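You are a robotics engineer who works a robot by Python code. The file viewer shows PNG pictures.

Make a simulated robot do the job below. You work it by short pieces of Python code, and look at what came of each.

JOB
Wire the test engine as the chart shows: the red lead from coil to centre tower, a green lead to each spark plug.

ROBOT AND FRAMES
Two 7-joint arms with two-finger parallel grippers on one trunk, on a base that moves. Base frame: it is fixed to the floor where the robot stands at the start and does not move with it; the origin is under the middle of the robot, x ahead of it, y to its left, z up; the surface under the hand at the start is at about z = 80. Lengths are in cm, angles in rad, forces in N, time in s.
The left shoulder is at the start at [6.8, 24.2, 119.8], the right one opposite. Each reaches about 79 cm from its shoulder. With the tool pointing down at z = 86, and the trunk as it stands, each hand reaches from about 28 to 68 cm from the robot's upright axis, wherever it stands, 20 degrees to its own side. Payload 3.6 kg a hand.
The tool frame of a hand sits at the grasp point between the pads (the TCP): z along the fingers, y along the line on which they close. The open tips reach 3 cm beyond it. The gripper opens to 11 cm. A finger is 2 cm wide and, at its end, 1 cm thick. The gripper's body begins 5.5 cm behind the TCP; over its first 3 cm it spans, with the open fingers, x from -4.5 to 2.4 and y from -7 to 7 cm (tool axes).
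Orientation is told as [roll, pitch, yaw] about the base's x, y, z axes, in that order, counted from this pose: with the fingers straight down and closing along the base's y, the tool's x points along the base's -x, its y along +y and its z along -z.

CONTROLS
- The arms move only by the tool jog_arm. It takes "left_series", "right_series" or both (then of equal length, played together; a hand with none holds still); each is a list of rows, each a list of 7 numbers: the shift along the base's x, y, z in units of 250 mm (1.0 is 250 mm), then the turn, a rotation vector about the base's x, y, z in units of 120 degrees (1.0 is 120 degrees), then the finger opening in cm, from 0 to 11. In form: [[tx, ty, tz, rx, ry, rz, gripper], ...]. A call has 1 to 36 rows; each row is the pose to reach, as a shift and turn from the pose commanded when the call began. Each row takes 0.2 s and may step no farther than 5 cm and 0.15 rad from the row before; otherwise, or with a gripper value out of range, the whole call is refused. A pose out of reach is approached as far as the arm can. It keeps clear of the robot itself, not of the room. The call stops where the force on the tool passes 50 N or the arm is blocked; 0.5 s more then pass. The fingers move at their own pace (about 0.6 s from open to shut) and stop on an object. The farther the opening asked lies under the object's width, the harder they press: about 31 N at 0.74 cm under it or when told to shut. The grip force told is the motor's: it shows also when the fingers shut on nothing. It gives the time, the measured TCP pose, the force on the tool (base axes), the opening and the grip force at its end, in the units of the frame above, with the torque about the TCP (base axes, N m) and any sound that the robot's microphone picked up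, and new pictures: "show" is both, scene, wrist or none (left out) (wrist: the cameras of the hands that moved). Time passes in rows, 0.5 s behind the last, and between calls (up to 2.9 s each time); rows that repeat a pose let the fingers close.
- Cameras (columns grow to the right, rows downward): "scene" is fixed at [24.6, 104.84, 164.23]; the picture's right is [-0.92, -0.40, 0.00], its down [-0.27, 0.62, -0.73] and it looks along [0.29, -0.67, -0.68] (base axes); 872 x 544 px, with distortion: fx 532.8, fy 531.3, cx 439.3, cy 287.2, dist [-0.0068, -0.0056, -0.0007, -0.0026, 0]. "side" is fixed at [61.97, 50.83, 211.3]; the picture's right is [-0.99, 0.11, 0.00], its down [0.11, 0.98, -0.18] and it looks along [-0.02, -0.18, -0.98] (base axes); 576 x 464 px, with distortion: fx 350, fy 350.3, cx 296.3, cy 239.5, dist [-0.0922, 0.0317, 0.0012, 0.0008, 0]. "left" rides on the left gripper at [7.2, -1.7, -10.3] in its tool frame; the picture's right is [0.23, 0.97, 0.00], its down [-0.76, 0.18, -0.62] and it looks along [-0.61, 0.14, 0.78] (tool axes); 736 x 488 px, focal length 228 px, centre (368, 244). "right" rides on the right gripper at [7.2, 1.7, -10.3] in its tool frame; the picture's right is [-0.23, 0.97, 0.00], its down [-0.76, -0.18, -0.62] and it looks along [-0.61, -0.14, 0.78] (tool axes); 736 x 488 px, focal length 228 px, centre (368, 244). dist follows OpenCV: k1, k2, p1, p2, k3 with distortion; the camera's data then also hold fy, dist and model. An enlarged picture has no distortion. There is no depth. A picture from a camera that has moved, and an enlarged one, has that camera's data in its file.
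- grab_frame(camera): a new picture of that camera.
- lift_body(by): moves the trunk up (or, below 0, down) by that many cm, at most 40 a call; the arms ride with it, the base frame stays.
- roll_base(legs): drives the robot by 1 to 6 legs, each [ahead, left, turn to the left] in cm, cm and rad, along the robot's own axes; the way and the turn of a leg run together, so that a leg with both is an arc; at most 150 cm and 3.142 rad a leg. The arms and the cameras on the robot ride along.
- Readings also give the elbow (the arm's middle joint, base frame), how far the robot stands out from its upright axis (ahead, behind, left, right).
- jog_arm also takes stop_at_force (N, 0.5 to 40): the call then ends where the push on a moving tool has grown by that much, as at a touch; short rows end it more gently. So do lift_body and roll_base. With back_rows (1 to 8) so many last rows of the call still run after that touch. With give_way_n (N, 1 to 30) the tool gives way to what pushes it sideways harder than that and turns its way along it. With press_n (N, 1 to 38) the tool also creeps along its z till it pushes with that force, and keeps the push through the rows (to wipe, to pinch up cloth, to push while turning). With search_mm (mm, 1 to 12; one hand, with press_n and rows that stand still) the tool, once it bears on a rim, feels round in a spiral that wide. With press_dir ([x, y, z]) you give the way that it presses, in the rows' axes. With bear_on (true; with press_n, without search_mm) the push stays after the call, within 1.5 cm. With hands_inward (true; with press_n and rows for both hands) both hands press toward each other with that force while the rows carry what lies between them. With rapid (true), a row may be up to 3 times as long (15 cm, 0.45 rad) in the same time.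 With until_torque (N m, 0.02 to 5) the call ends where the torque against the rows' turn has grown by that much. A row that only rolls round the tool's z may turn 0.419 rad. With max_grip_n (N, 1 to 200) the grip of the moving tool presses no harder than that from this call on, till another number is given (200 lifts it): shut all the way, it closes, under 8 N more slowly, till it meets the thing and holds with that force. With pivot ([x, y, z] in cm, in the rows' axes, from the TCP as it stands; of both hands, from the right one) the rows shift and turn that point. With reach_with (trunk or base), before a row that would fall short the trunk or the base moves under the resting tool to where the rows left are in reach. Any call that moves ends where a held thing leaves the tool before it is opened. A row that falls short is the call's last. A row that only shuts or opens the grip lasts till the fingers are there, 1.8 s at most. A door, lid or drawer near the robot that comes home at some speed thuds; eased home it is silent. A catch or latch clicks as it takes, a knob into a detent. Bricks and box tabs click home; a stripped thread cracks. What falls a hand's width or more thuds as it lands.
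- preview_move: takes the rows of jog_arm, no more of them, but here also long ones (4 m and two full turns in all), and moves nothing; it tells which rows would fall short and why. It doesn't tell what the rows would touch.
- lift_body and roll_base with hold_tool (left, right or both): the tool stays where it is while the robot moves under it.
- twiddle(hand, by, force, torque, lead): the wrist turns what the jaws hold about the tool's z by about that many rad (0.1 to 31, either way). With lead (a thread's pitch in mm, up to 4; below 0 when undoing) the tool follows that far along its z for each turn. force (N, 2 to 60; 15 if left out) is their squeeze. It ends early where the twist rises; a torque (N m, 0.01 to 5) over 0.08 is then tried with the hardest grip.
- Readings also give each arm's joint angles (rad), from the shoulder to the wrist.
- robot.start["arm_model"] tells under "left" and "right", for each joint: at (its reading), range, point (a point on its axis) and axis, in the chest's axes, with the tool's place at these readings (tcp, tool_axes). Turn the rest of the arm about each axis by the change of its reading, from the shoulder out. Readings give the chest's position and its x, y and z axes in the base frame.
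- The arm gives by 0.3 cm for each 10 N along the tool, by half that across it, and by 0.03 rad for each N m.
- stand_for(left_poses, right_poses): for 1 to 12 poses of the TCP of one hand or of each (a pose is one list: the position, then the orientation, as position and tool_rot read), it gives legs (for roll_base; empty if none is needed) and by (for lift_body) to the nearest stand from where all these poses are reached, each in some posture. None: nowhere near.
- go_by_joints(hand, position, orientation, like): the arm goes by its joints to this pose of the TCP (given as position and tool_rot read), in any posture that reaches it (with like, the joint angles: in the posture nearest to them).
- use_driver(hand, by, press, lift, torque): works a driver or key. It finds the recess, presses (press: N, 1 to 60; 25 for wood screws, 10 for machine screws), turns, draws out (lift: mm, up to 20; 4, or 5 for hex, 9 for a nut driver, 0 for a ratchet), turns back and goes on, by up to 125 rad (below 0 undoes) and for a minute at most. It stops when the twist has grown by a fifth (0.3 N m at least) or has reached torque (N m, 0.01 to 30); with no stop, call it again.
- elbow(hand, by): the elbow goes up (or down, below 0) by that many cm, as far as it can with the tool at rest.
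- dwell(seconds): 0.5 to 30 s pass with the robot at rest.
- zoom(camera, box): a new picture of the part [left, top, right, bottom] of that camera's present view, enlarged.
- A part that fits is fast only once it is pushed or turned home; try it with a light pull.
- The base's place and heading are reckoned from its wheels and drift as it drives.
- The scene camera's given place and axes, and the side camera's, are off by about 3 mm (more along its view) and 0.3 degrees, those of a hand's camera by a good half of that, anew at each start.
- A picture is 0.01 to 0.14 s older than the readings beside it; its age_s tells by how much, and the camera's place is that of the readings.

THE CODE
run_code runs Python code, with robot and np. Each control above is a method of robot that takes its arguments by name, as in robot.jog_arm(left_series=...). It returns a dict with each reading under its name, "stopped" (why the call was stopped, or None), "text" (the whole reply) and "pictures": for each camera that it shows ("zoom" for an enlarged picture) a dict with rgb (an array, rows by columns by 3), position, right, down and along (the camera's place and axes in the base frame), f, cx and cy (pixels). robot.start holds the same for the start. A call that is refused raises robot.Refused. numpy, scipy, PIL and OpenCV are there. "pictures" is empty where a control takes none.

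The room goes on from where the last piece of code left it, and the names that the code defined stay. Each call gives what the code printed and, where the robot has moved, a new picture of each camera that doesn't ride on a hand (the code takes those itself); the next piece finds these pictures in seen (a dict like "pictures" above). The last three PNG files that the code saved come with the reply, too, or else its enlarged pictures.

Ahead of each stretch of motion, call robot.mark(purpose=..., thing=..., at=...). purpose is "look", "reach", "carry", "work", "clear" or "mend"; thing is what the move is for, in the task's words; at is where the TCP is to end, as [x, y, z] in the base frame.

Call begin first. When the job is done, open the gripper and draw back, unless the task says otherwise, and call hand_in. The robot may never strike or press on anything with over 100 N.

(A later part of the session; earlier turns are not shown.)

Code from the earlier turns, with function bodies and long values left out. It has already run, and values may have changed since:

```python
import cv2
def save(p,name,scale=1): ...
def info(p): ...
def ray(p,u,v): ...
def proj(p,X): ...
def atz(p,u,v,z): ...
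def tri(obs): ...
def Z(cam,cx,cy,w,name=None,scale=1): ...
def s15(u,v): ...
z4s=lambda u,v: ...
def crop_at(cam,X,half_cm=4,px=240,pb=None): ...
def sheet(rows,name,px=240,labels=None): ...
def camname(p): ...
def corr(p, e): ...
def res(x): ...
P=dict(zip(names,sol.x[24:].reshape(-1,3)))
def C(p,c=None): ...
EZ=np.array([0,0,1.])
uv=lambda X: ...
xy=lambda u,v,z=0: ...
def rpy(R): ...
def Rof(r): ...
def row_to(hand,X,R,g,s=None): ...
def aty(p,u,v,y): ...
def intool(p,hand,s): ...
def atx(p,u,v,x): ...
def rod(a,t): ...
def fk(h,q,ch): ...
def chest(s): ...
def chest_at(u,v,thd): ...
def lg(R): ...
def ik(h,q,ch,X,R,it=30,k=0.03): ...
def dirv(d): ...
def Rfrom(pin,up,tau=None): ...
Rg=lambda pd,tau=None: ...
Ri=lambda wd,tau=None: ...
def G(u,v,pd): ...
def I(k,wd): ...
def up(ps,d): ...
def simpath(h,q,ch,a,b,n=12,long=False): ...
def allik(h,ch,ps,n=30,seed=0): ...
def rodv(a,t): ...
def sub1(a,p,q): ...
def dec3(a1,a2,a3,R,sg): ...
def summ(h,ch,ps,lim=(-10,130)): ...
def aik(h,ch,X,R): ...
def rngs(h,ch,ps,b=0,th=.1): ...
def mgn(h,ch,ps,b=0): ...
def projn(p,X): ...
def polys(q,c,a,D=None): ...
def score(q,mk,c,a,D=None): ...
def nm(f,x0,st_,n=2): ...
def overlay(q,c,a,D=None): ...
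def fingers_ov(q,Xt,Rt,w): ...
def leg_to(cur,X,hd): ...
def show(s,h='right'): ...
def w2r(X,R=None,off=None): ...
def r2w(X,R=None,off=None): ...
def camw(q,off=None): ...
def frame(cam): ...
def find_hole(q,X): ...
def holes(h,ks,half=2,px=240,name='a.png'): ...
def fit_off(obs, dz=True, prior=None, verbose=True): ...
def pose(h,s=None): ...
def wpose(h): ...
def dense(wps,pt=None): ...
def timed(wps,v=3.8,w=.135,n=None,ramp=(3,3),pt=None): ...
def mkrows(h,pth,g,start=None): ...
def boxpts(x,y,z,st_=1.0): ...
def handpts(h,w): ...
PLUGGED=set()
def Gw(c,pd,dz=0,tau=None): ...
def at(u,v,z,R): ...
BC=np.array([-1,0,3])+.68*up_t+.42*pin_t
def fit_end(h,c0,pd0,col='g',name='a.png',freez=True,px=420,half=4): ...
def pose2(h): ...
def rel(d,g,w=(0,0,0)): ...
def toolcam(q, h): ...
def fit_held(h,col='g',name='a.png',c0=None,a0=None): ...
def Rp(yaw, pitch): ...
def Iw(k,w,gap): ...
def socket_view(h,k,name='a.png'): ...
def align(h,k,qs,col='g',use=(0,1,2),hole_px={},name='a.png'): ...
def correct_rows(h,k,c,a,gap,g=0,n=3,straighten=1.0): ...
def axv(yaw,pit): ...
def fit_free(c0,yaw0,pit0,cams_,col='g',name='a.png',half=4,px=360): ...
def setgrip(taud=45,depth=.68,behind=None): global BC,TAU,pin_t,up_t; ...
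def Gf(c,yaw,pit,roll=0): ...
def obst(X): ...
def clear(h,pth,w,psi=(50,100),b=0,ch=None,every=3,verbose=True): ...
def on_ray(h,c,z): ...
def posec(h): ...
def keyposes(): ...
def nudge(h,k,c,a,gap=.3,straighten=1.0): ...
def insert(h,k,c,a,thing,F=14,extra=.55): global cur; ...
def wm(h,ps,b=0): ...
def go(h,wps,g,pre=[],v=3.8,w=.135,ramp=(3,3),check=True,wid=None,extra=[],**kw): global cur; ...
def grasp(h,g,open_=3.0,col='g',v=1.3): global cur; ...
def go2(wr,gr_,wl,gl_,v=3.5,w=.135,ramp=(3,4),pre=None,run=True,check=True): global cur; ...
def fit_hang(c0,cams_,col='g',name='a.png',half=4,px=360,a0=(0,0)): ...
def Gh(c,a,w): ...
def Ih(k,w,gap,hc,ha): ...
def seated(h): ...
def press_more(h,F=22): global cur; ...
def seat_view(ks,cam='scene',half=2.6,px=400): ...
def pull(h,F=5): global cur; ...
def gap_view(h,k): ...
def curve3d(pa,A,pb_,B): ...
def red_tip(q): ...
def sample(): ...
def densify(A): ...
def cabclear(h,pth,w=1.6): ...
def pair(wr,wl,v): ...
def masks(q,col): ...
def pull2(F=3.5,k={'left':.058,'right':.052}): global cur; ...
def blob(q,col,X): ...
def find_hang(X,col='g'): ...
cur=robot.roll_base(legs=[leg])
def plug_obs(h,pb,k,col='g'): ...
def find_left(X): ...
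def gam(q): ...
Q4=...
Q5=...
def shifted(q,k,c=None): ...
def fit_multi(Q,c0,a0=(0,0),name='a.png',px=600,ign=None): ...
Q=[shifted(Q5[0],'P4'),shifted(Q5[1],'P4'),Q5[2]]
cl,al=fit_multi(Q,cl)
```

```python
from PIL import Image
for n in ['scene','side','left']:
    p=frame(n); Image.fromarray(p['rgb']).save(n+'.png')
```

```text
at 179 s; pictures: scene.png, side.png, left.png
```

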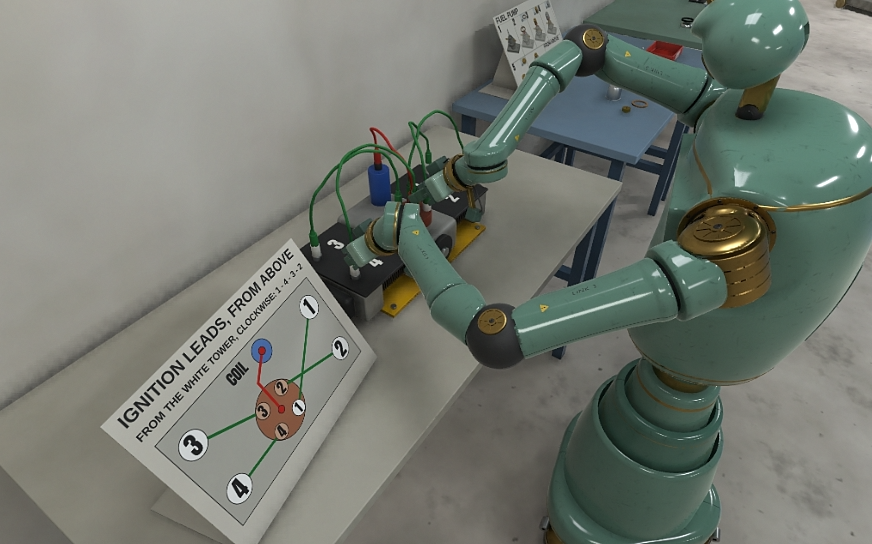

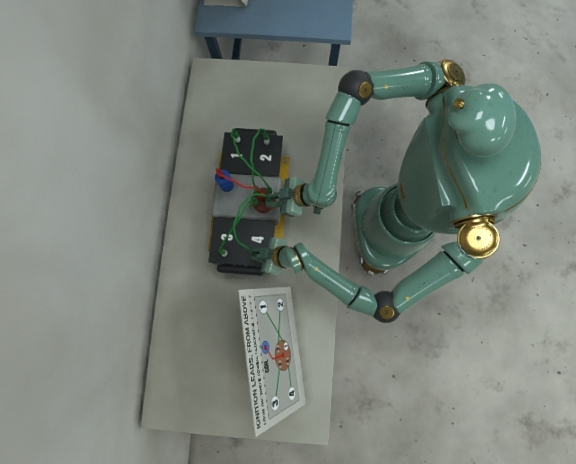

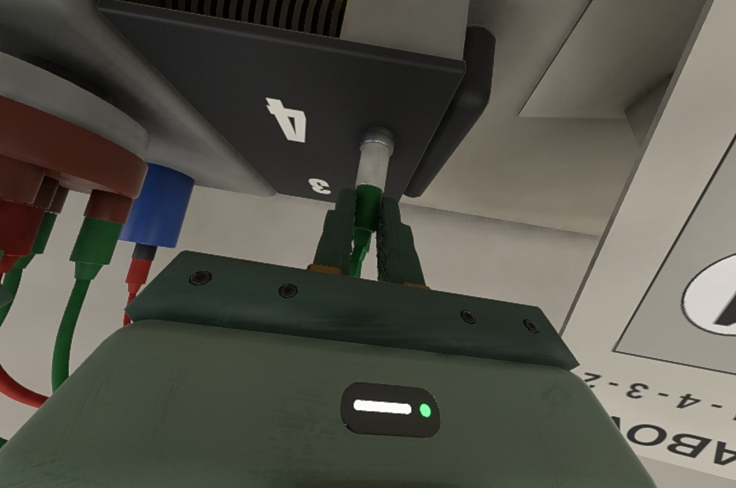

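```python
X,R=pose2('left')
e=X+15*dirv(176)+3.5*EZ
robot.mark(purpose='clear',thing='green lead at spark plug 4',at=w2r(e).tolist())
ok=go('left',[(X+5*dirv(172)+1.0*EZ,R),(e,R)],(2.8,4.0),pre=[rel(-.15*EZ,2.8)],check=False)
print(ok, cur['right_force'], cur['right_position'])
pl=frame('left'); pr=frame('right')
Xc=P['T4']+3.2*EZ
Q=[camw(C(crop_at('right',w2r(Xc),4.2,600,pr))), C(crop_at('scene',Xc,4.2,600)), C(crop_at('side',Xc,4.2,600)), camw(C(crop_at('left',w2r(Xc),4.2,600,pl)))]
ims=[gam(q) for q in Q]
sheet([ims[:2],ims[2:]],'a.png',600)
```

```text
7 rows {'fing': (0.42, 'P4', 0), 'body': (6.56, 'chart', 0), 'cam': (12.99, 'deck', 0), 'wrist': (14.19, 'chart', 0), 'fore': (14.99, 'chart', 0)}
t 180.9 stop None | uv [50.25 49.03 99.92] F [0.5, 0.6, 0.4] w 4.03 gf 0.0 
 q [1.138, 0.998, -1.105, 2.103, 1.152, -1.306, 1.145] elbow [ 15.31  69.79 110.79] chest [  6.72  17.99 120.06]
True [0.2, -0.9, -1.8] [66.0, 19.1, 103.38]
at 181 s; pictures: scene, side, a.png
```

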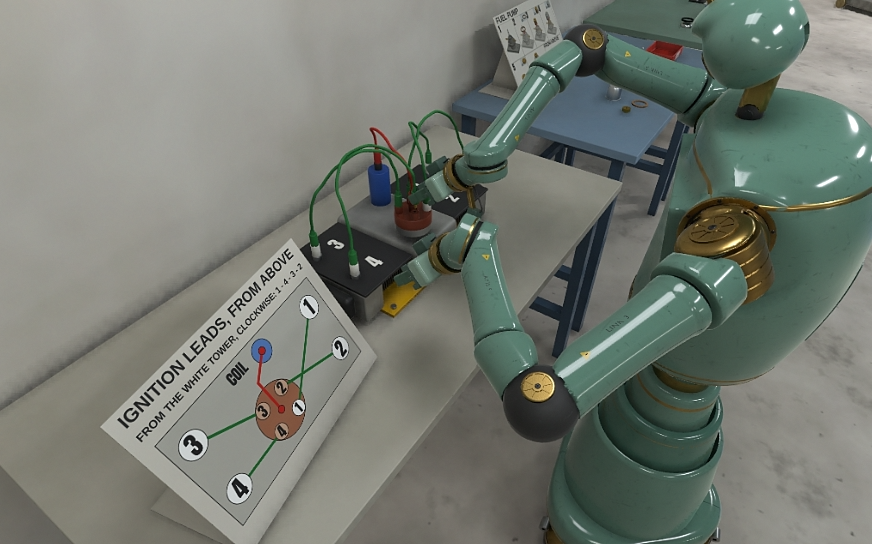

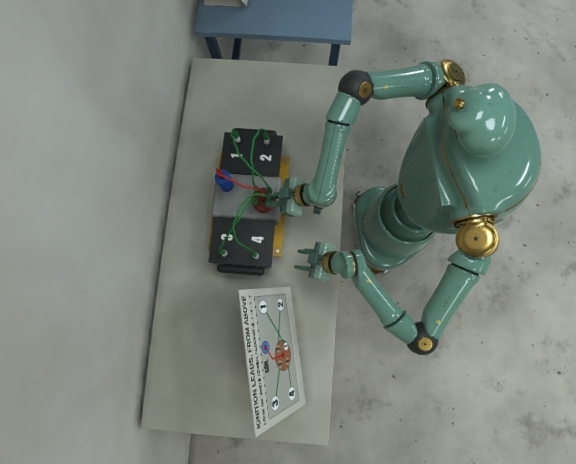

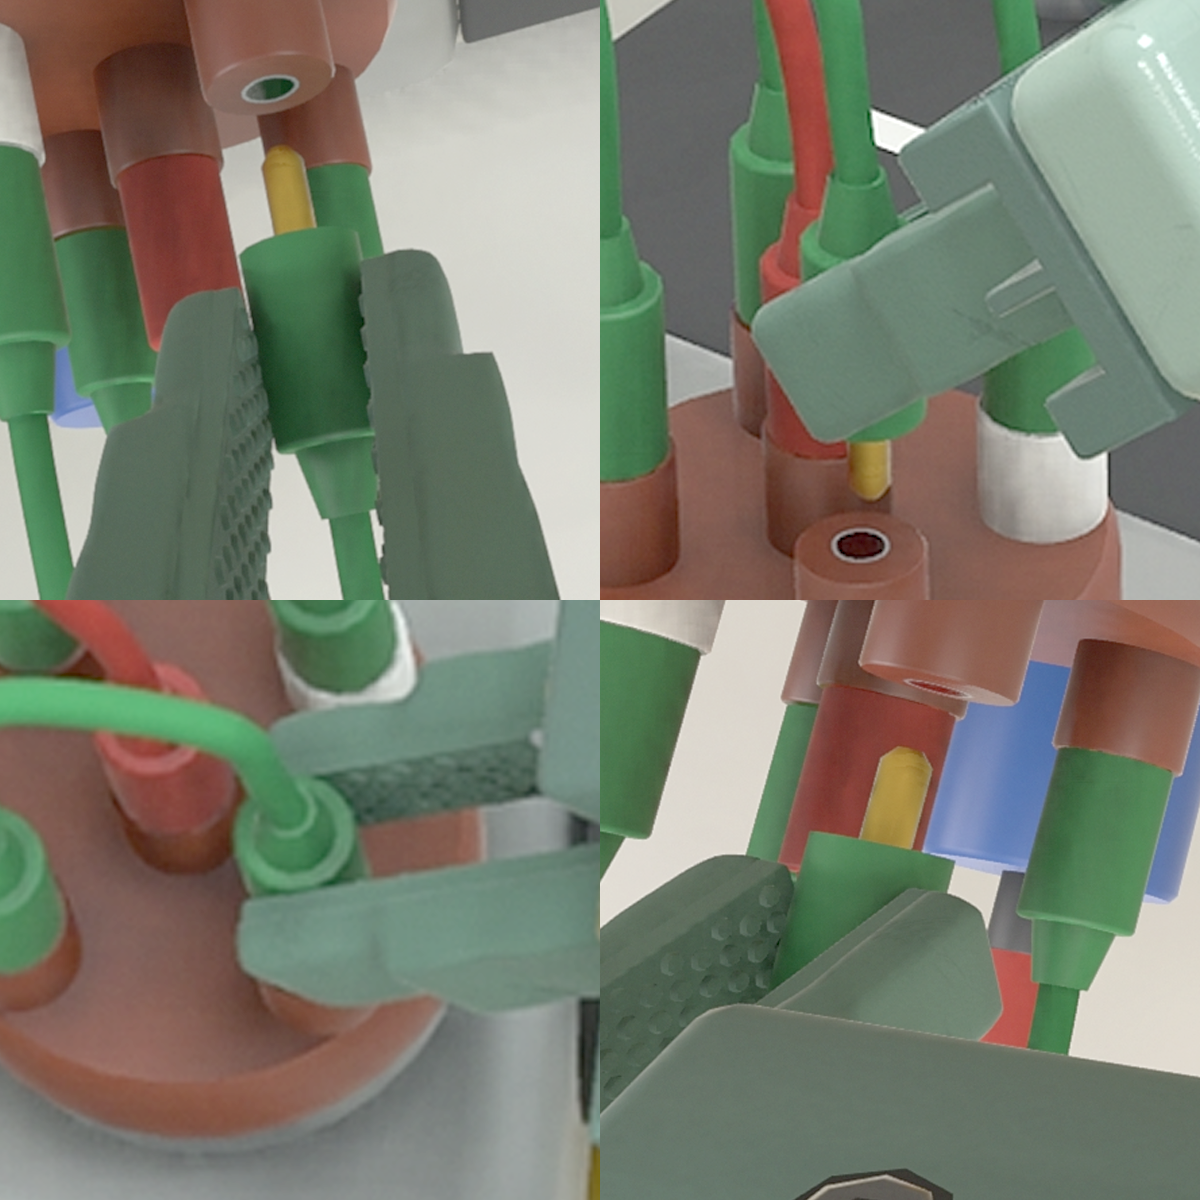

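```python
Q2=[shifted(Q[0],'T4',np.array([270,89.])),shifted(Q[1],'T4',np.array([260.5,545.])),shifted(Q[3],'T4',np.array([337,87.])),Q[2]]
X,R=wpose('right'); c0=X+R@BC
ign=[(0,[(305,160),(372,160),(390,262),(360,262),(357,232),(315,226)]),
     (1,[(120,80),(200,80),(190,230),(160,330),(120,330)]),
     (2,[(140,100),(215,100),(180,270),(140,270)])]
cr,ar=fit_multi(Q2,c0,ign=ign)
print('tip-hole',uv(cr+2.8*ar-P['T4']),'tilt',np.degrees(uv(ar)[:2]))
def tri2(obs):
    A=np.zeros((3,3)); b=np.zeros(3)
    for q,p in obs:
        o,d=ray(q,*p); M=np.eye(3)-np.outer(d,d); A+=M; b+=M@o
    x=np.linalg.solve(A,b); return x,[round(float(np.linalg.norm(np.cross(x-ray(q,*p)[0],ray(q,*p)[1]))),3) for q,p in obs]
t,e=tri2([(Q2[0],(281,152)),(Q2[1],(272,493)),(Q2[2],(310,149))]); print(uv(t-P['T4']),e)
t2,e=tri2([(Q2[0],(349,514)),(Q2[1],(257,172)),(Q2[3],(297,207))]); print(uv(t2-P['T4']),e)
a2=(t-t2)/np.linalg.norm(t-t2); print(np.degrees(uv(a2)[:2]))
```

```text
hole [270.  89.] shift [-0.06 -0.13 -0.1 ]
hole [260.5 545. ] shift [-0.01 -0.   -0.01]
hole [337.  87.] shift [-0.03  0.   -0.21]
tip-hole [-0.22  0.01  0.92] tilt [-1.99  2.04]
[-0.23  0.01  0.98] [0.02, 0.013, 0.019]
[-0.16 -0.08  6.13] [0.046, 0.073, 0.076]
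[-0.71  1.02]
at 181 s; pictures: a.png
```

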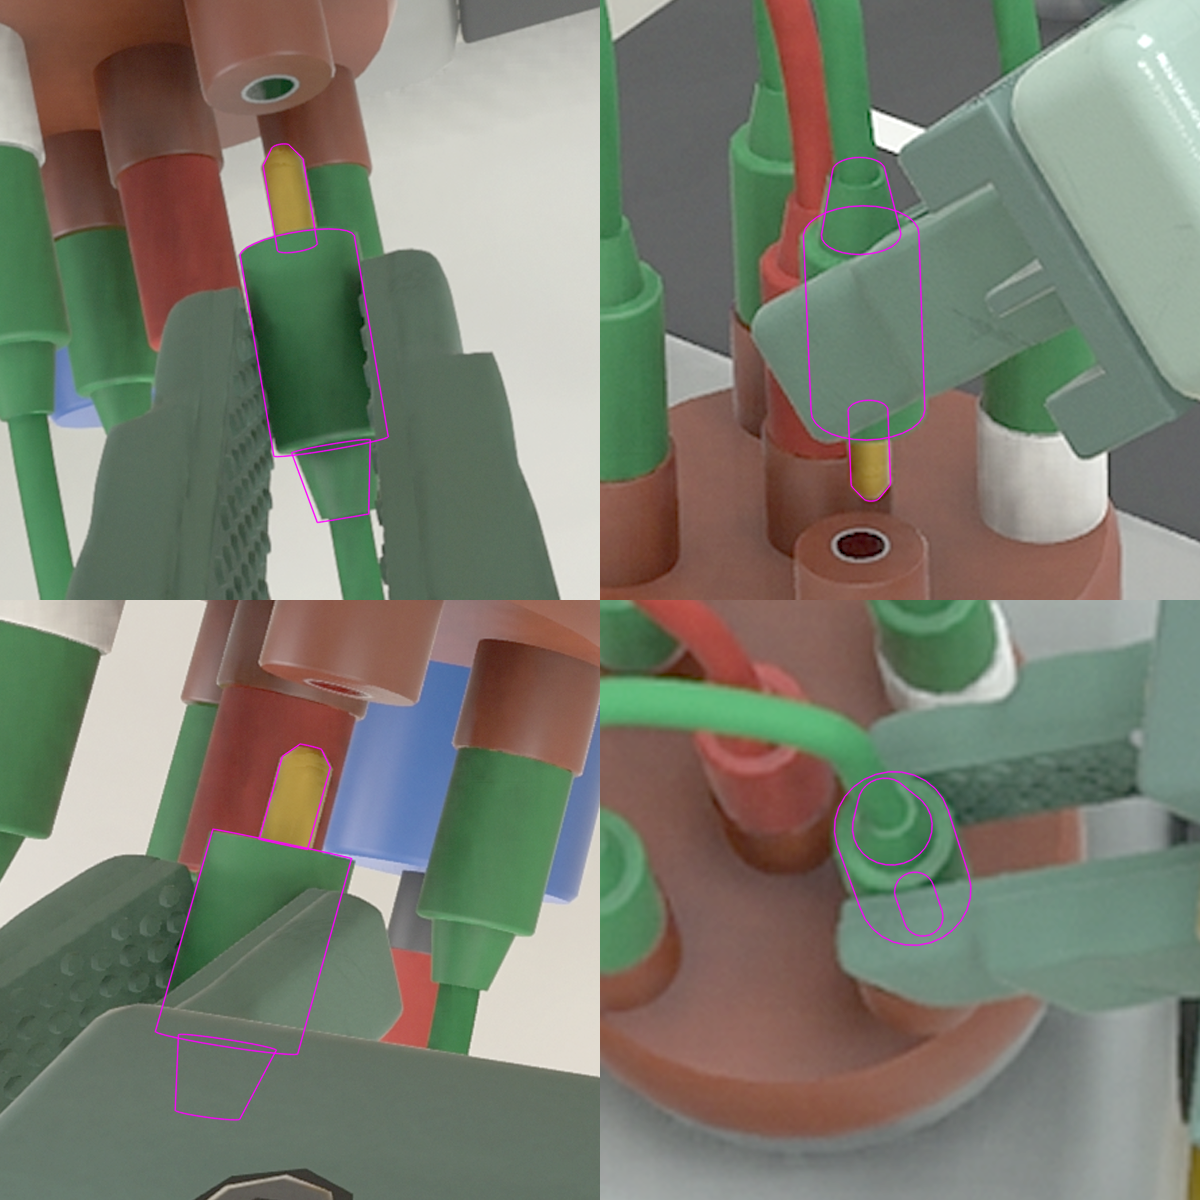

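```python
insert('right','T4',cr,ar,'green lead into tower 4',F=26,extra=.85)
if seated('right'):
    pull('right',3.5)
pl=frame('left'); pr=frame('right')
Xc=P['T4']+1.6*EZ
Q=[crop_at('right',w2r(Xc),3.5,500,pr), crop_at('scene',Xc,3.5,500), crop_at('left',w2r(Xc),3.5,500,pl)]
sheet([[gam(q) for q in Q]],'a.png',500)
```

```text
t 184.2 stop None | uv [ 61.44  31.1  100.93] F [-3.2, -1.2, 11.9] w 1.54 gf 31.0 
 q [2.035, -0.141, -2.251, 1.381, -2.402, 1.312, -1.499] elbow [ 41.11   6.93 127.94] chest [  6.51  17.87 120.03]
went 2.45 need 2.32 heard snap
pull 0.77 [-1.8, -1.3, -3.1] 0.05 None
at 185 s; pictures: scene, side, a.png
```

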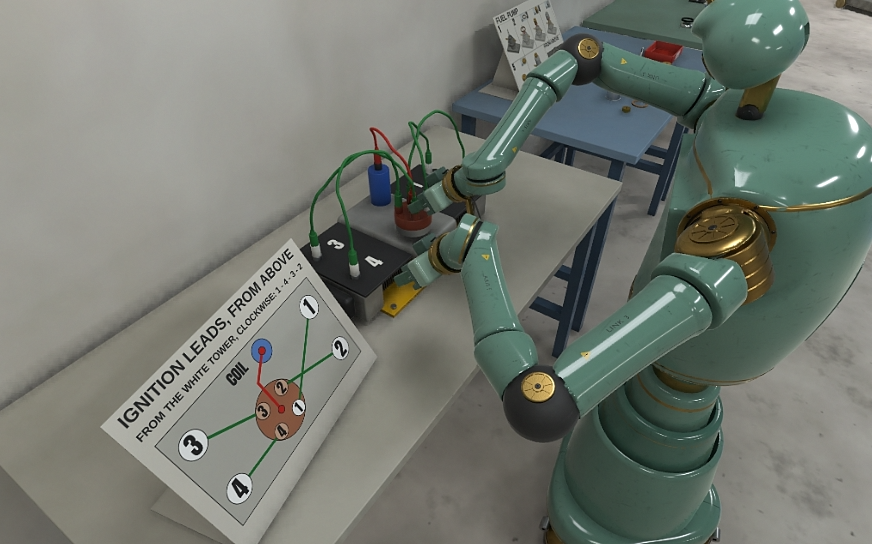

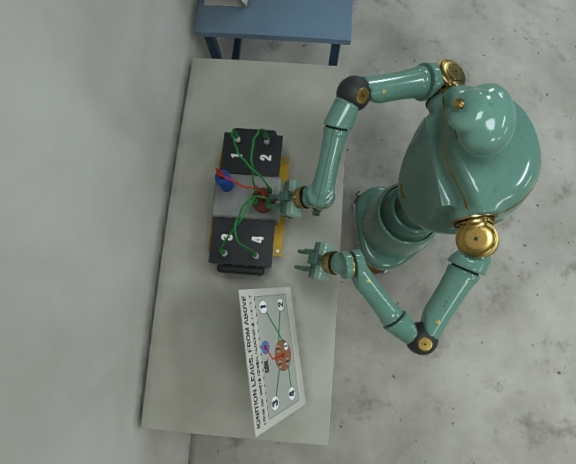

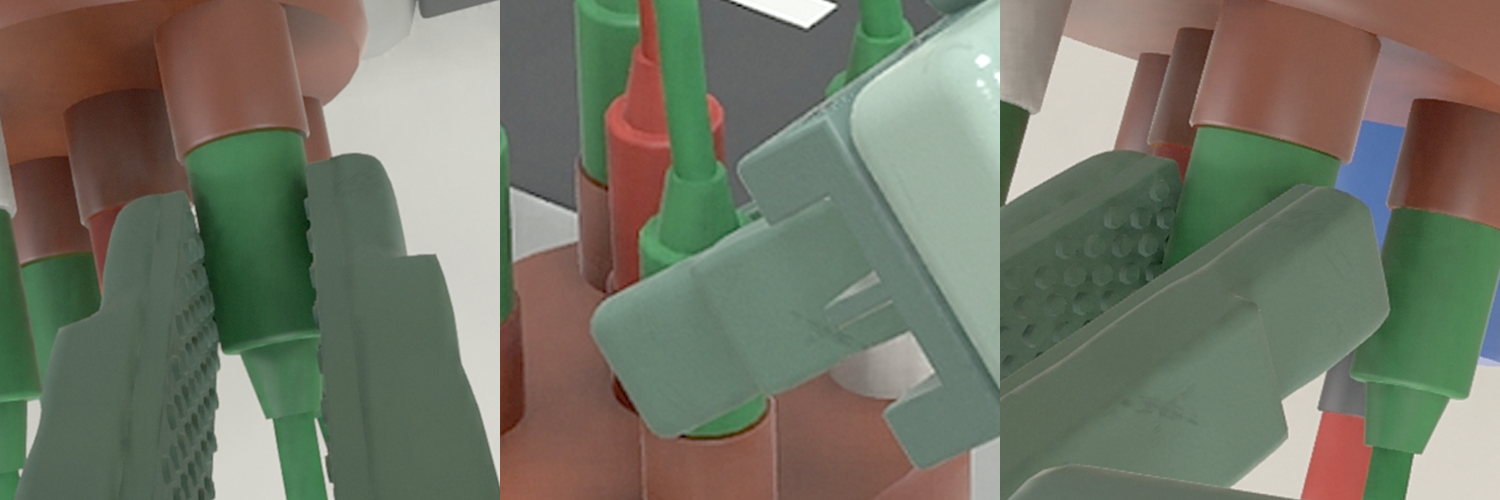

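```python
X,R=pose2('right')
e=X+14*dirv(178)+4*EZ
robot.mark(purpose='clear',thing='green lead at tower 4',at=w2r(e).tolist())
ok=go('right',[(X+5*dirv(178)+1.0*EZ,R),(e,R)],(2.3,3.2),pre=[rel(-.15*EZ,2.3)],check=False)
print(ok, cur.get('heard'))
ks=['T1','T2','T3','T4','TC','CO','P1','P2','P3','P4']
qs=[gam(crop_at('scene',P[k]+1.0*EZ,2.5,300)) for k in ks]
sheet([qs[:5],qs[5:]],'a.png',300)
c=xy(70,26,102)
sheet([[gam(crop_at('scene',c,28,750)),gam(crop_at('side',c,28,750))]],'b.png',750)
pl=frame('left'); pr=frame('right'); Xc=P['TC']+1*EZ
sheet([[gam(crop_at('right',w2r(Xc),6,750,pr)),gam(crop_at('left',w2r(Xc),6,750,pl))]],'c.png',750)
```

```text
6 rows {'fing': (1.31, 'T4', 0), 'body': (7.33, 'T1', 0), 'cam': (14.73, 'pulley', 0), 'wrist': (15.65, 'T1', 0), 'fore': (16.24, 'T1', 0)}
t 186.6 stop None | uv [ 47.49  31.39 105.27] F [0.0, -1.6, -0.3] w 3.03 gf 0.1 
 q [2.285, -0.213, -2.115, 1.813, -2.356, 1.569, -1.288] elbow [ 37.     8.93 134.88] chest [  6.71  17.91 120.14]
True None
at 187 s; pictures: scene, side, a.png, b.png, c.png
```

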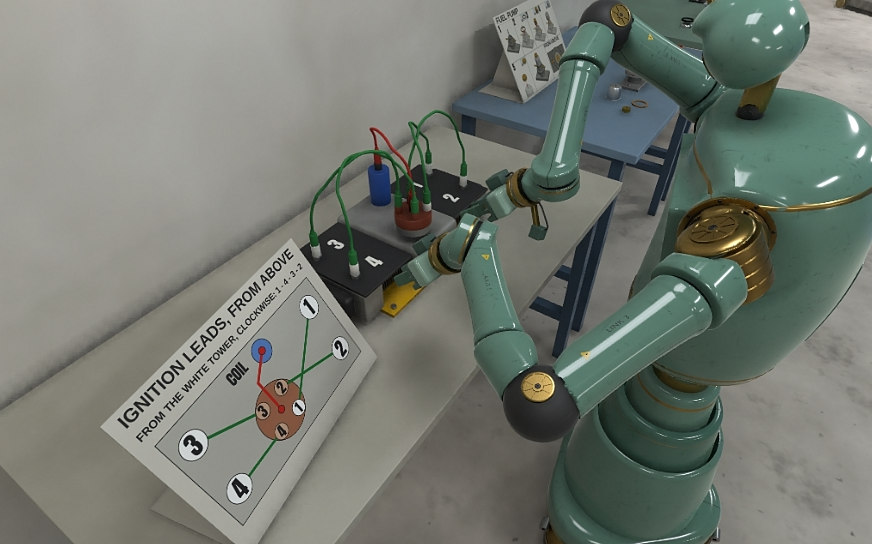

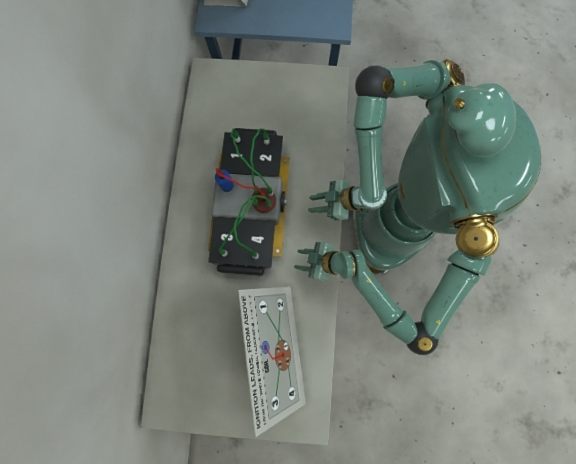

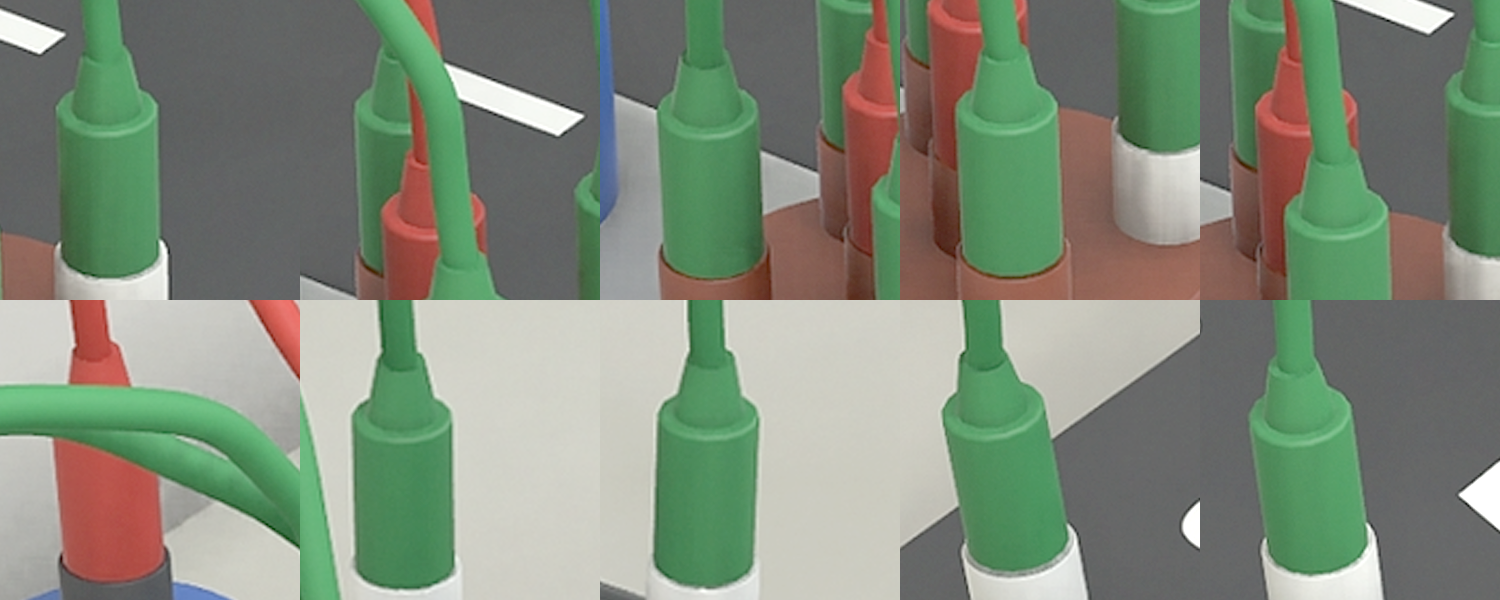

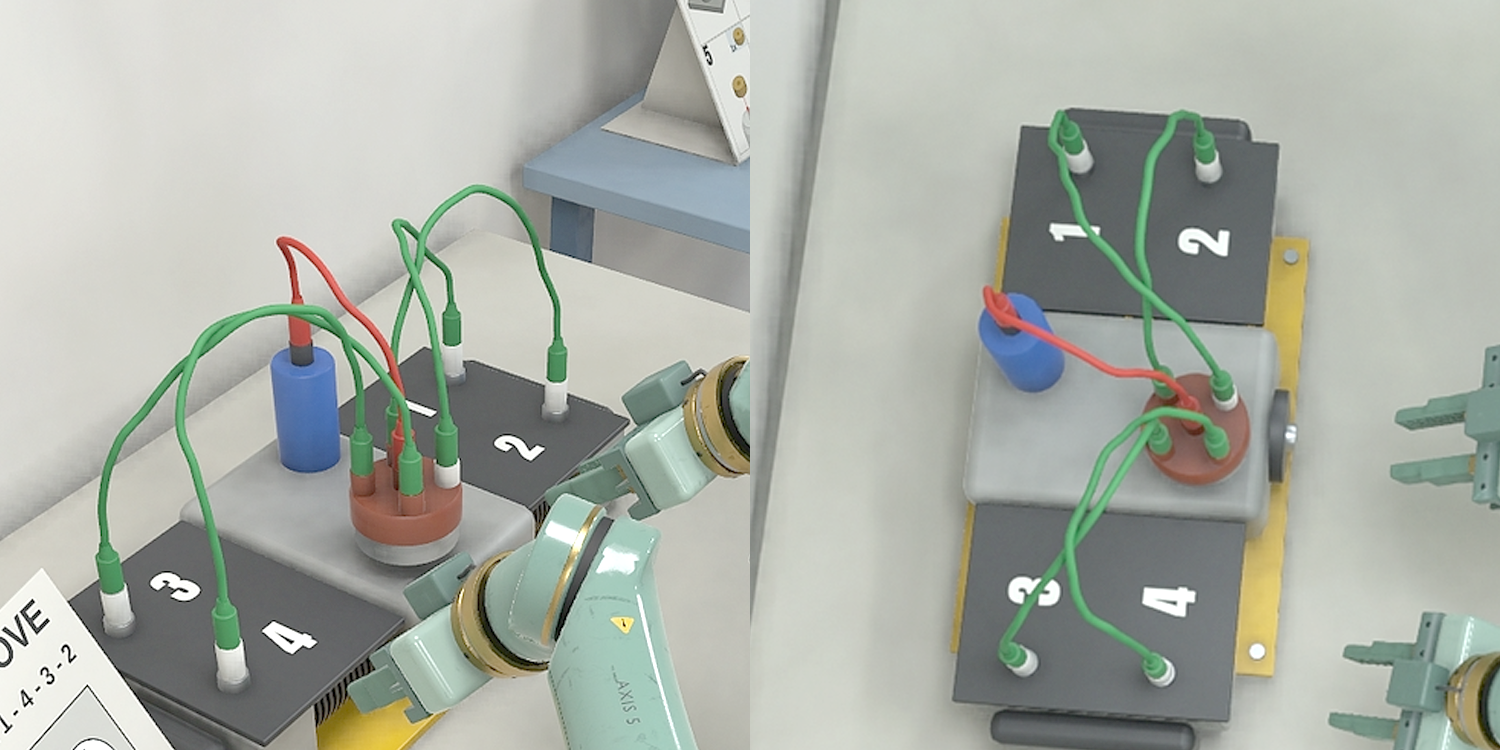

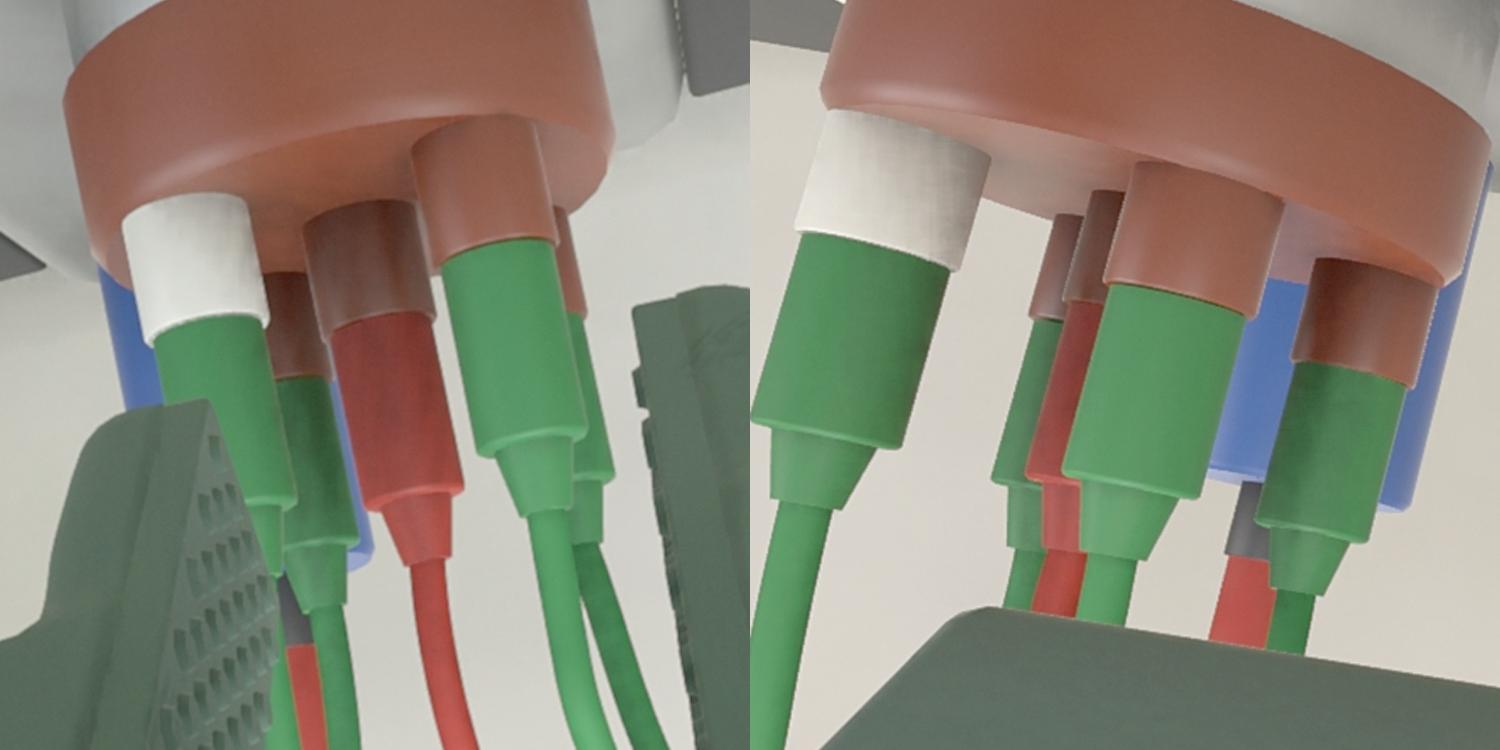

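```python
c=xy(70.5,37,108)
a=gam(crop_at('scene',c,11,700)); b=gam(crop_at('side',c,11,700))
sheet([[a,b]],'a.png',700)
z=robot.zoom(camera='scene',box=[90,230,400,544])['pictures']['zoom']; Image.fromarray(z['rgb']).save('b.png')
s0=robot.start['pictures']; 
if 'side' in s0:
    Image.fromarray(np.hstack([s0['side']['rgb'],frame('side')['rgb']])).save('c.png')
```

```text
at 187 s; pictures: a.png, b.png, c.png
```

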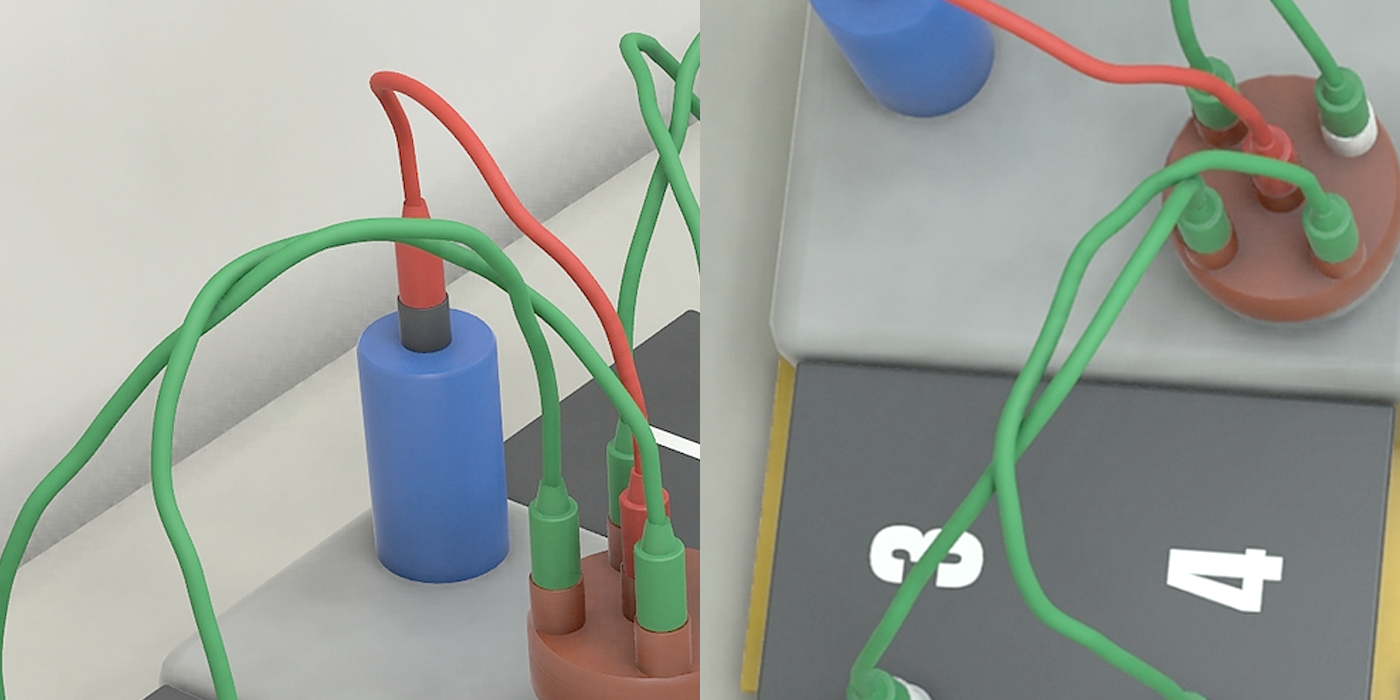

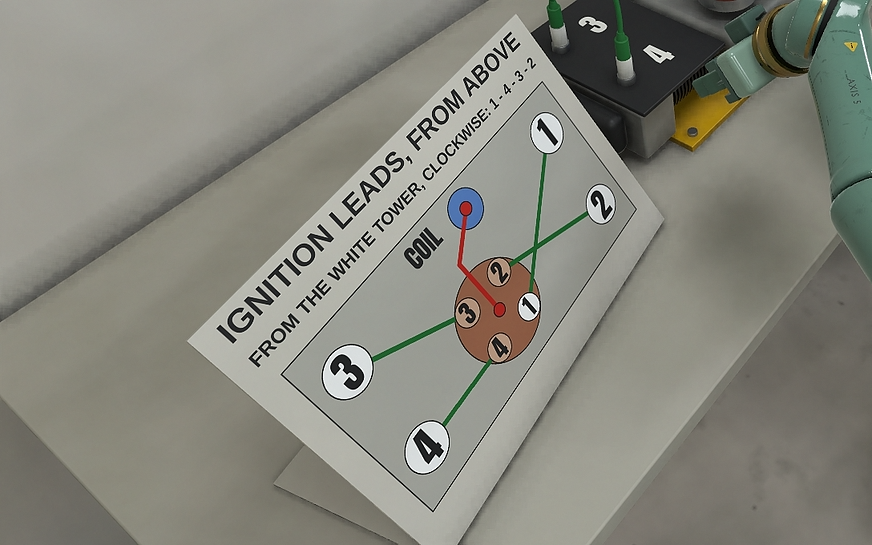

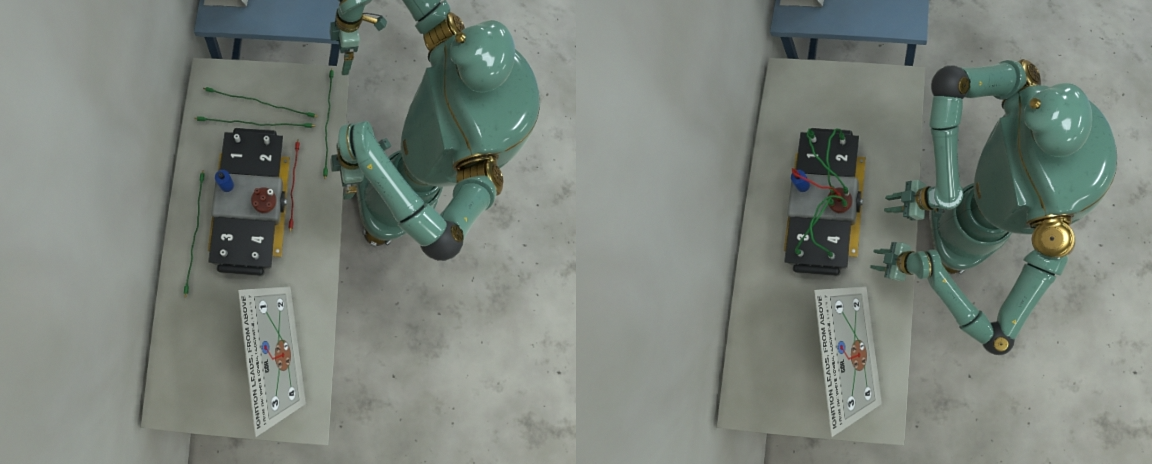

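Request:
hand_in()

```text
Handed in.
```

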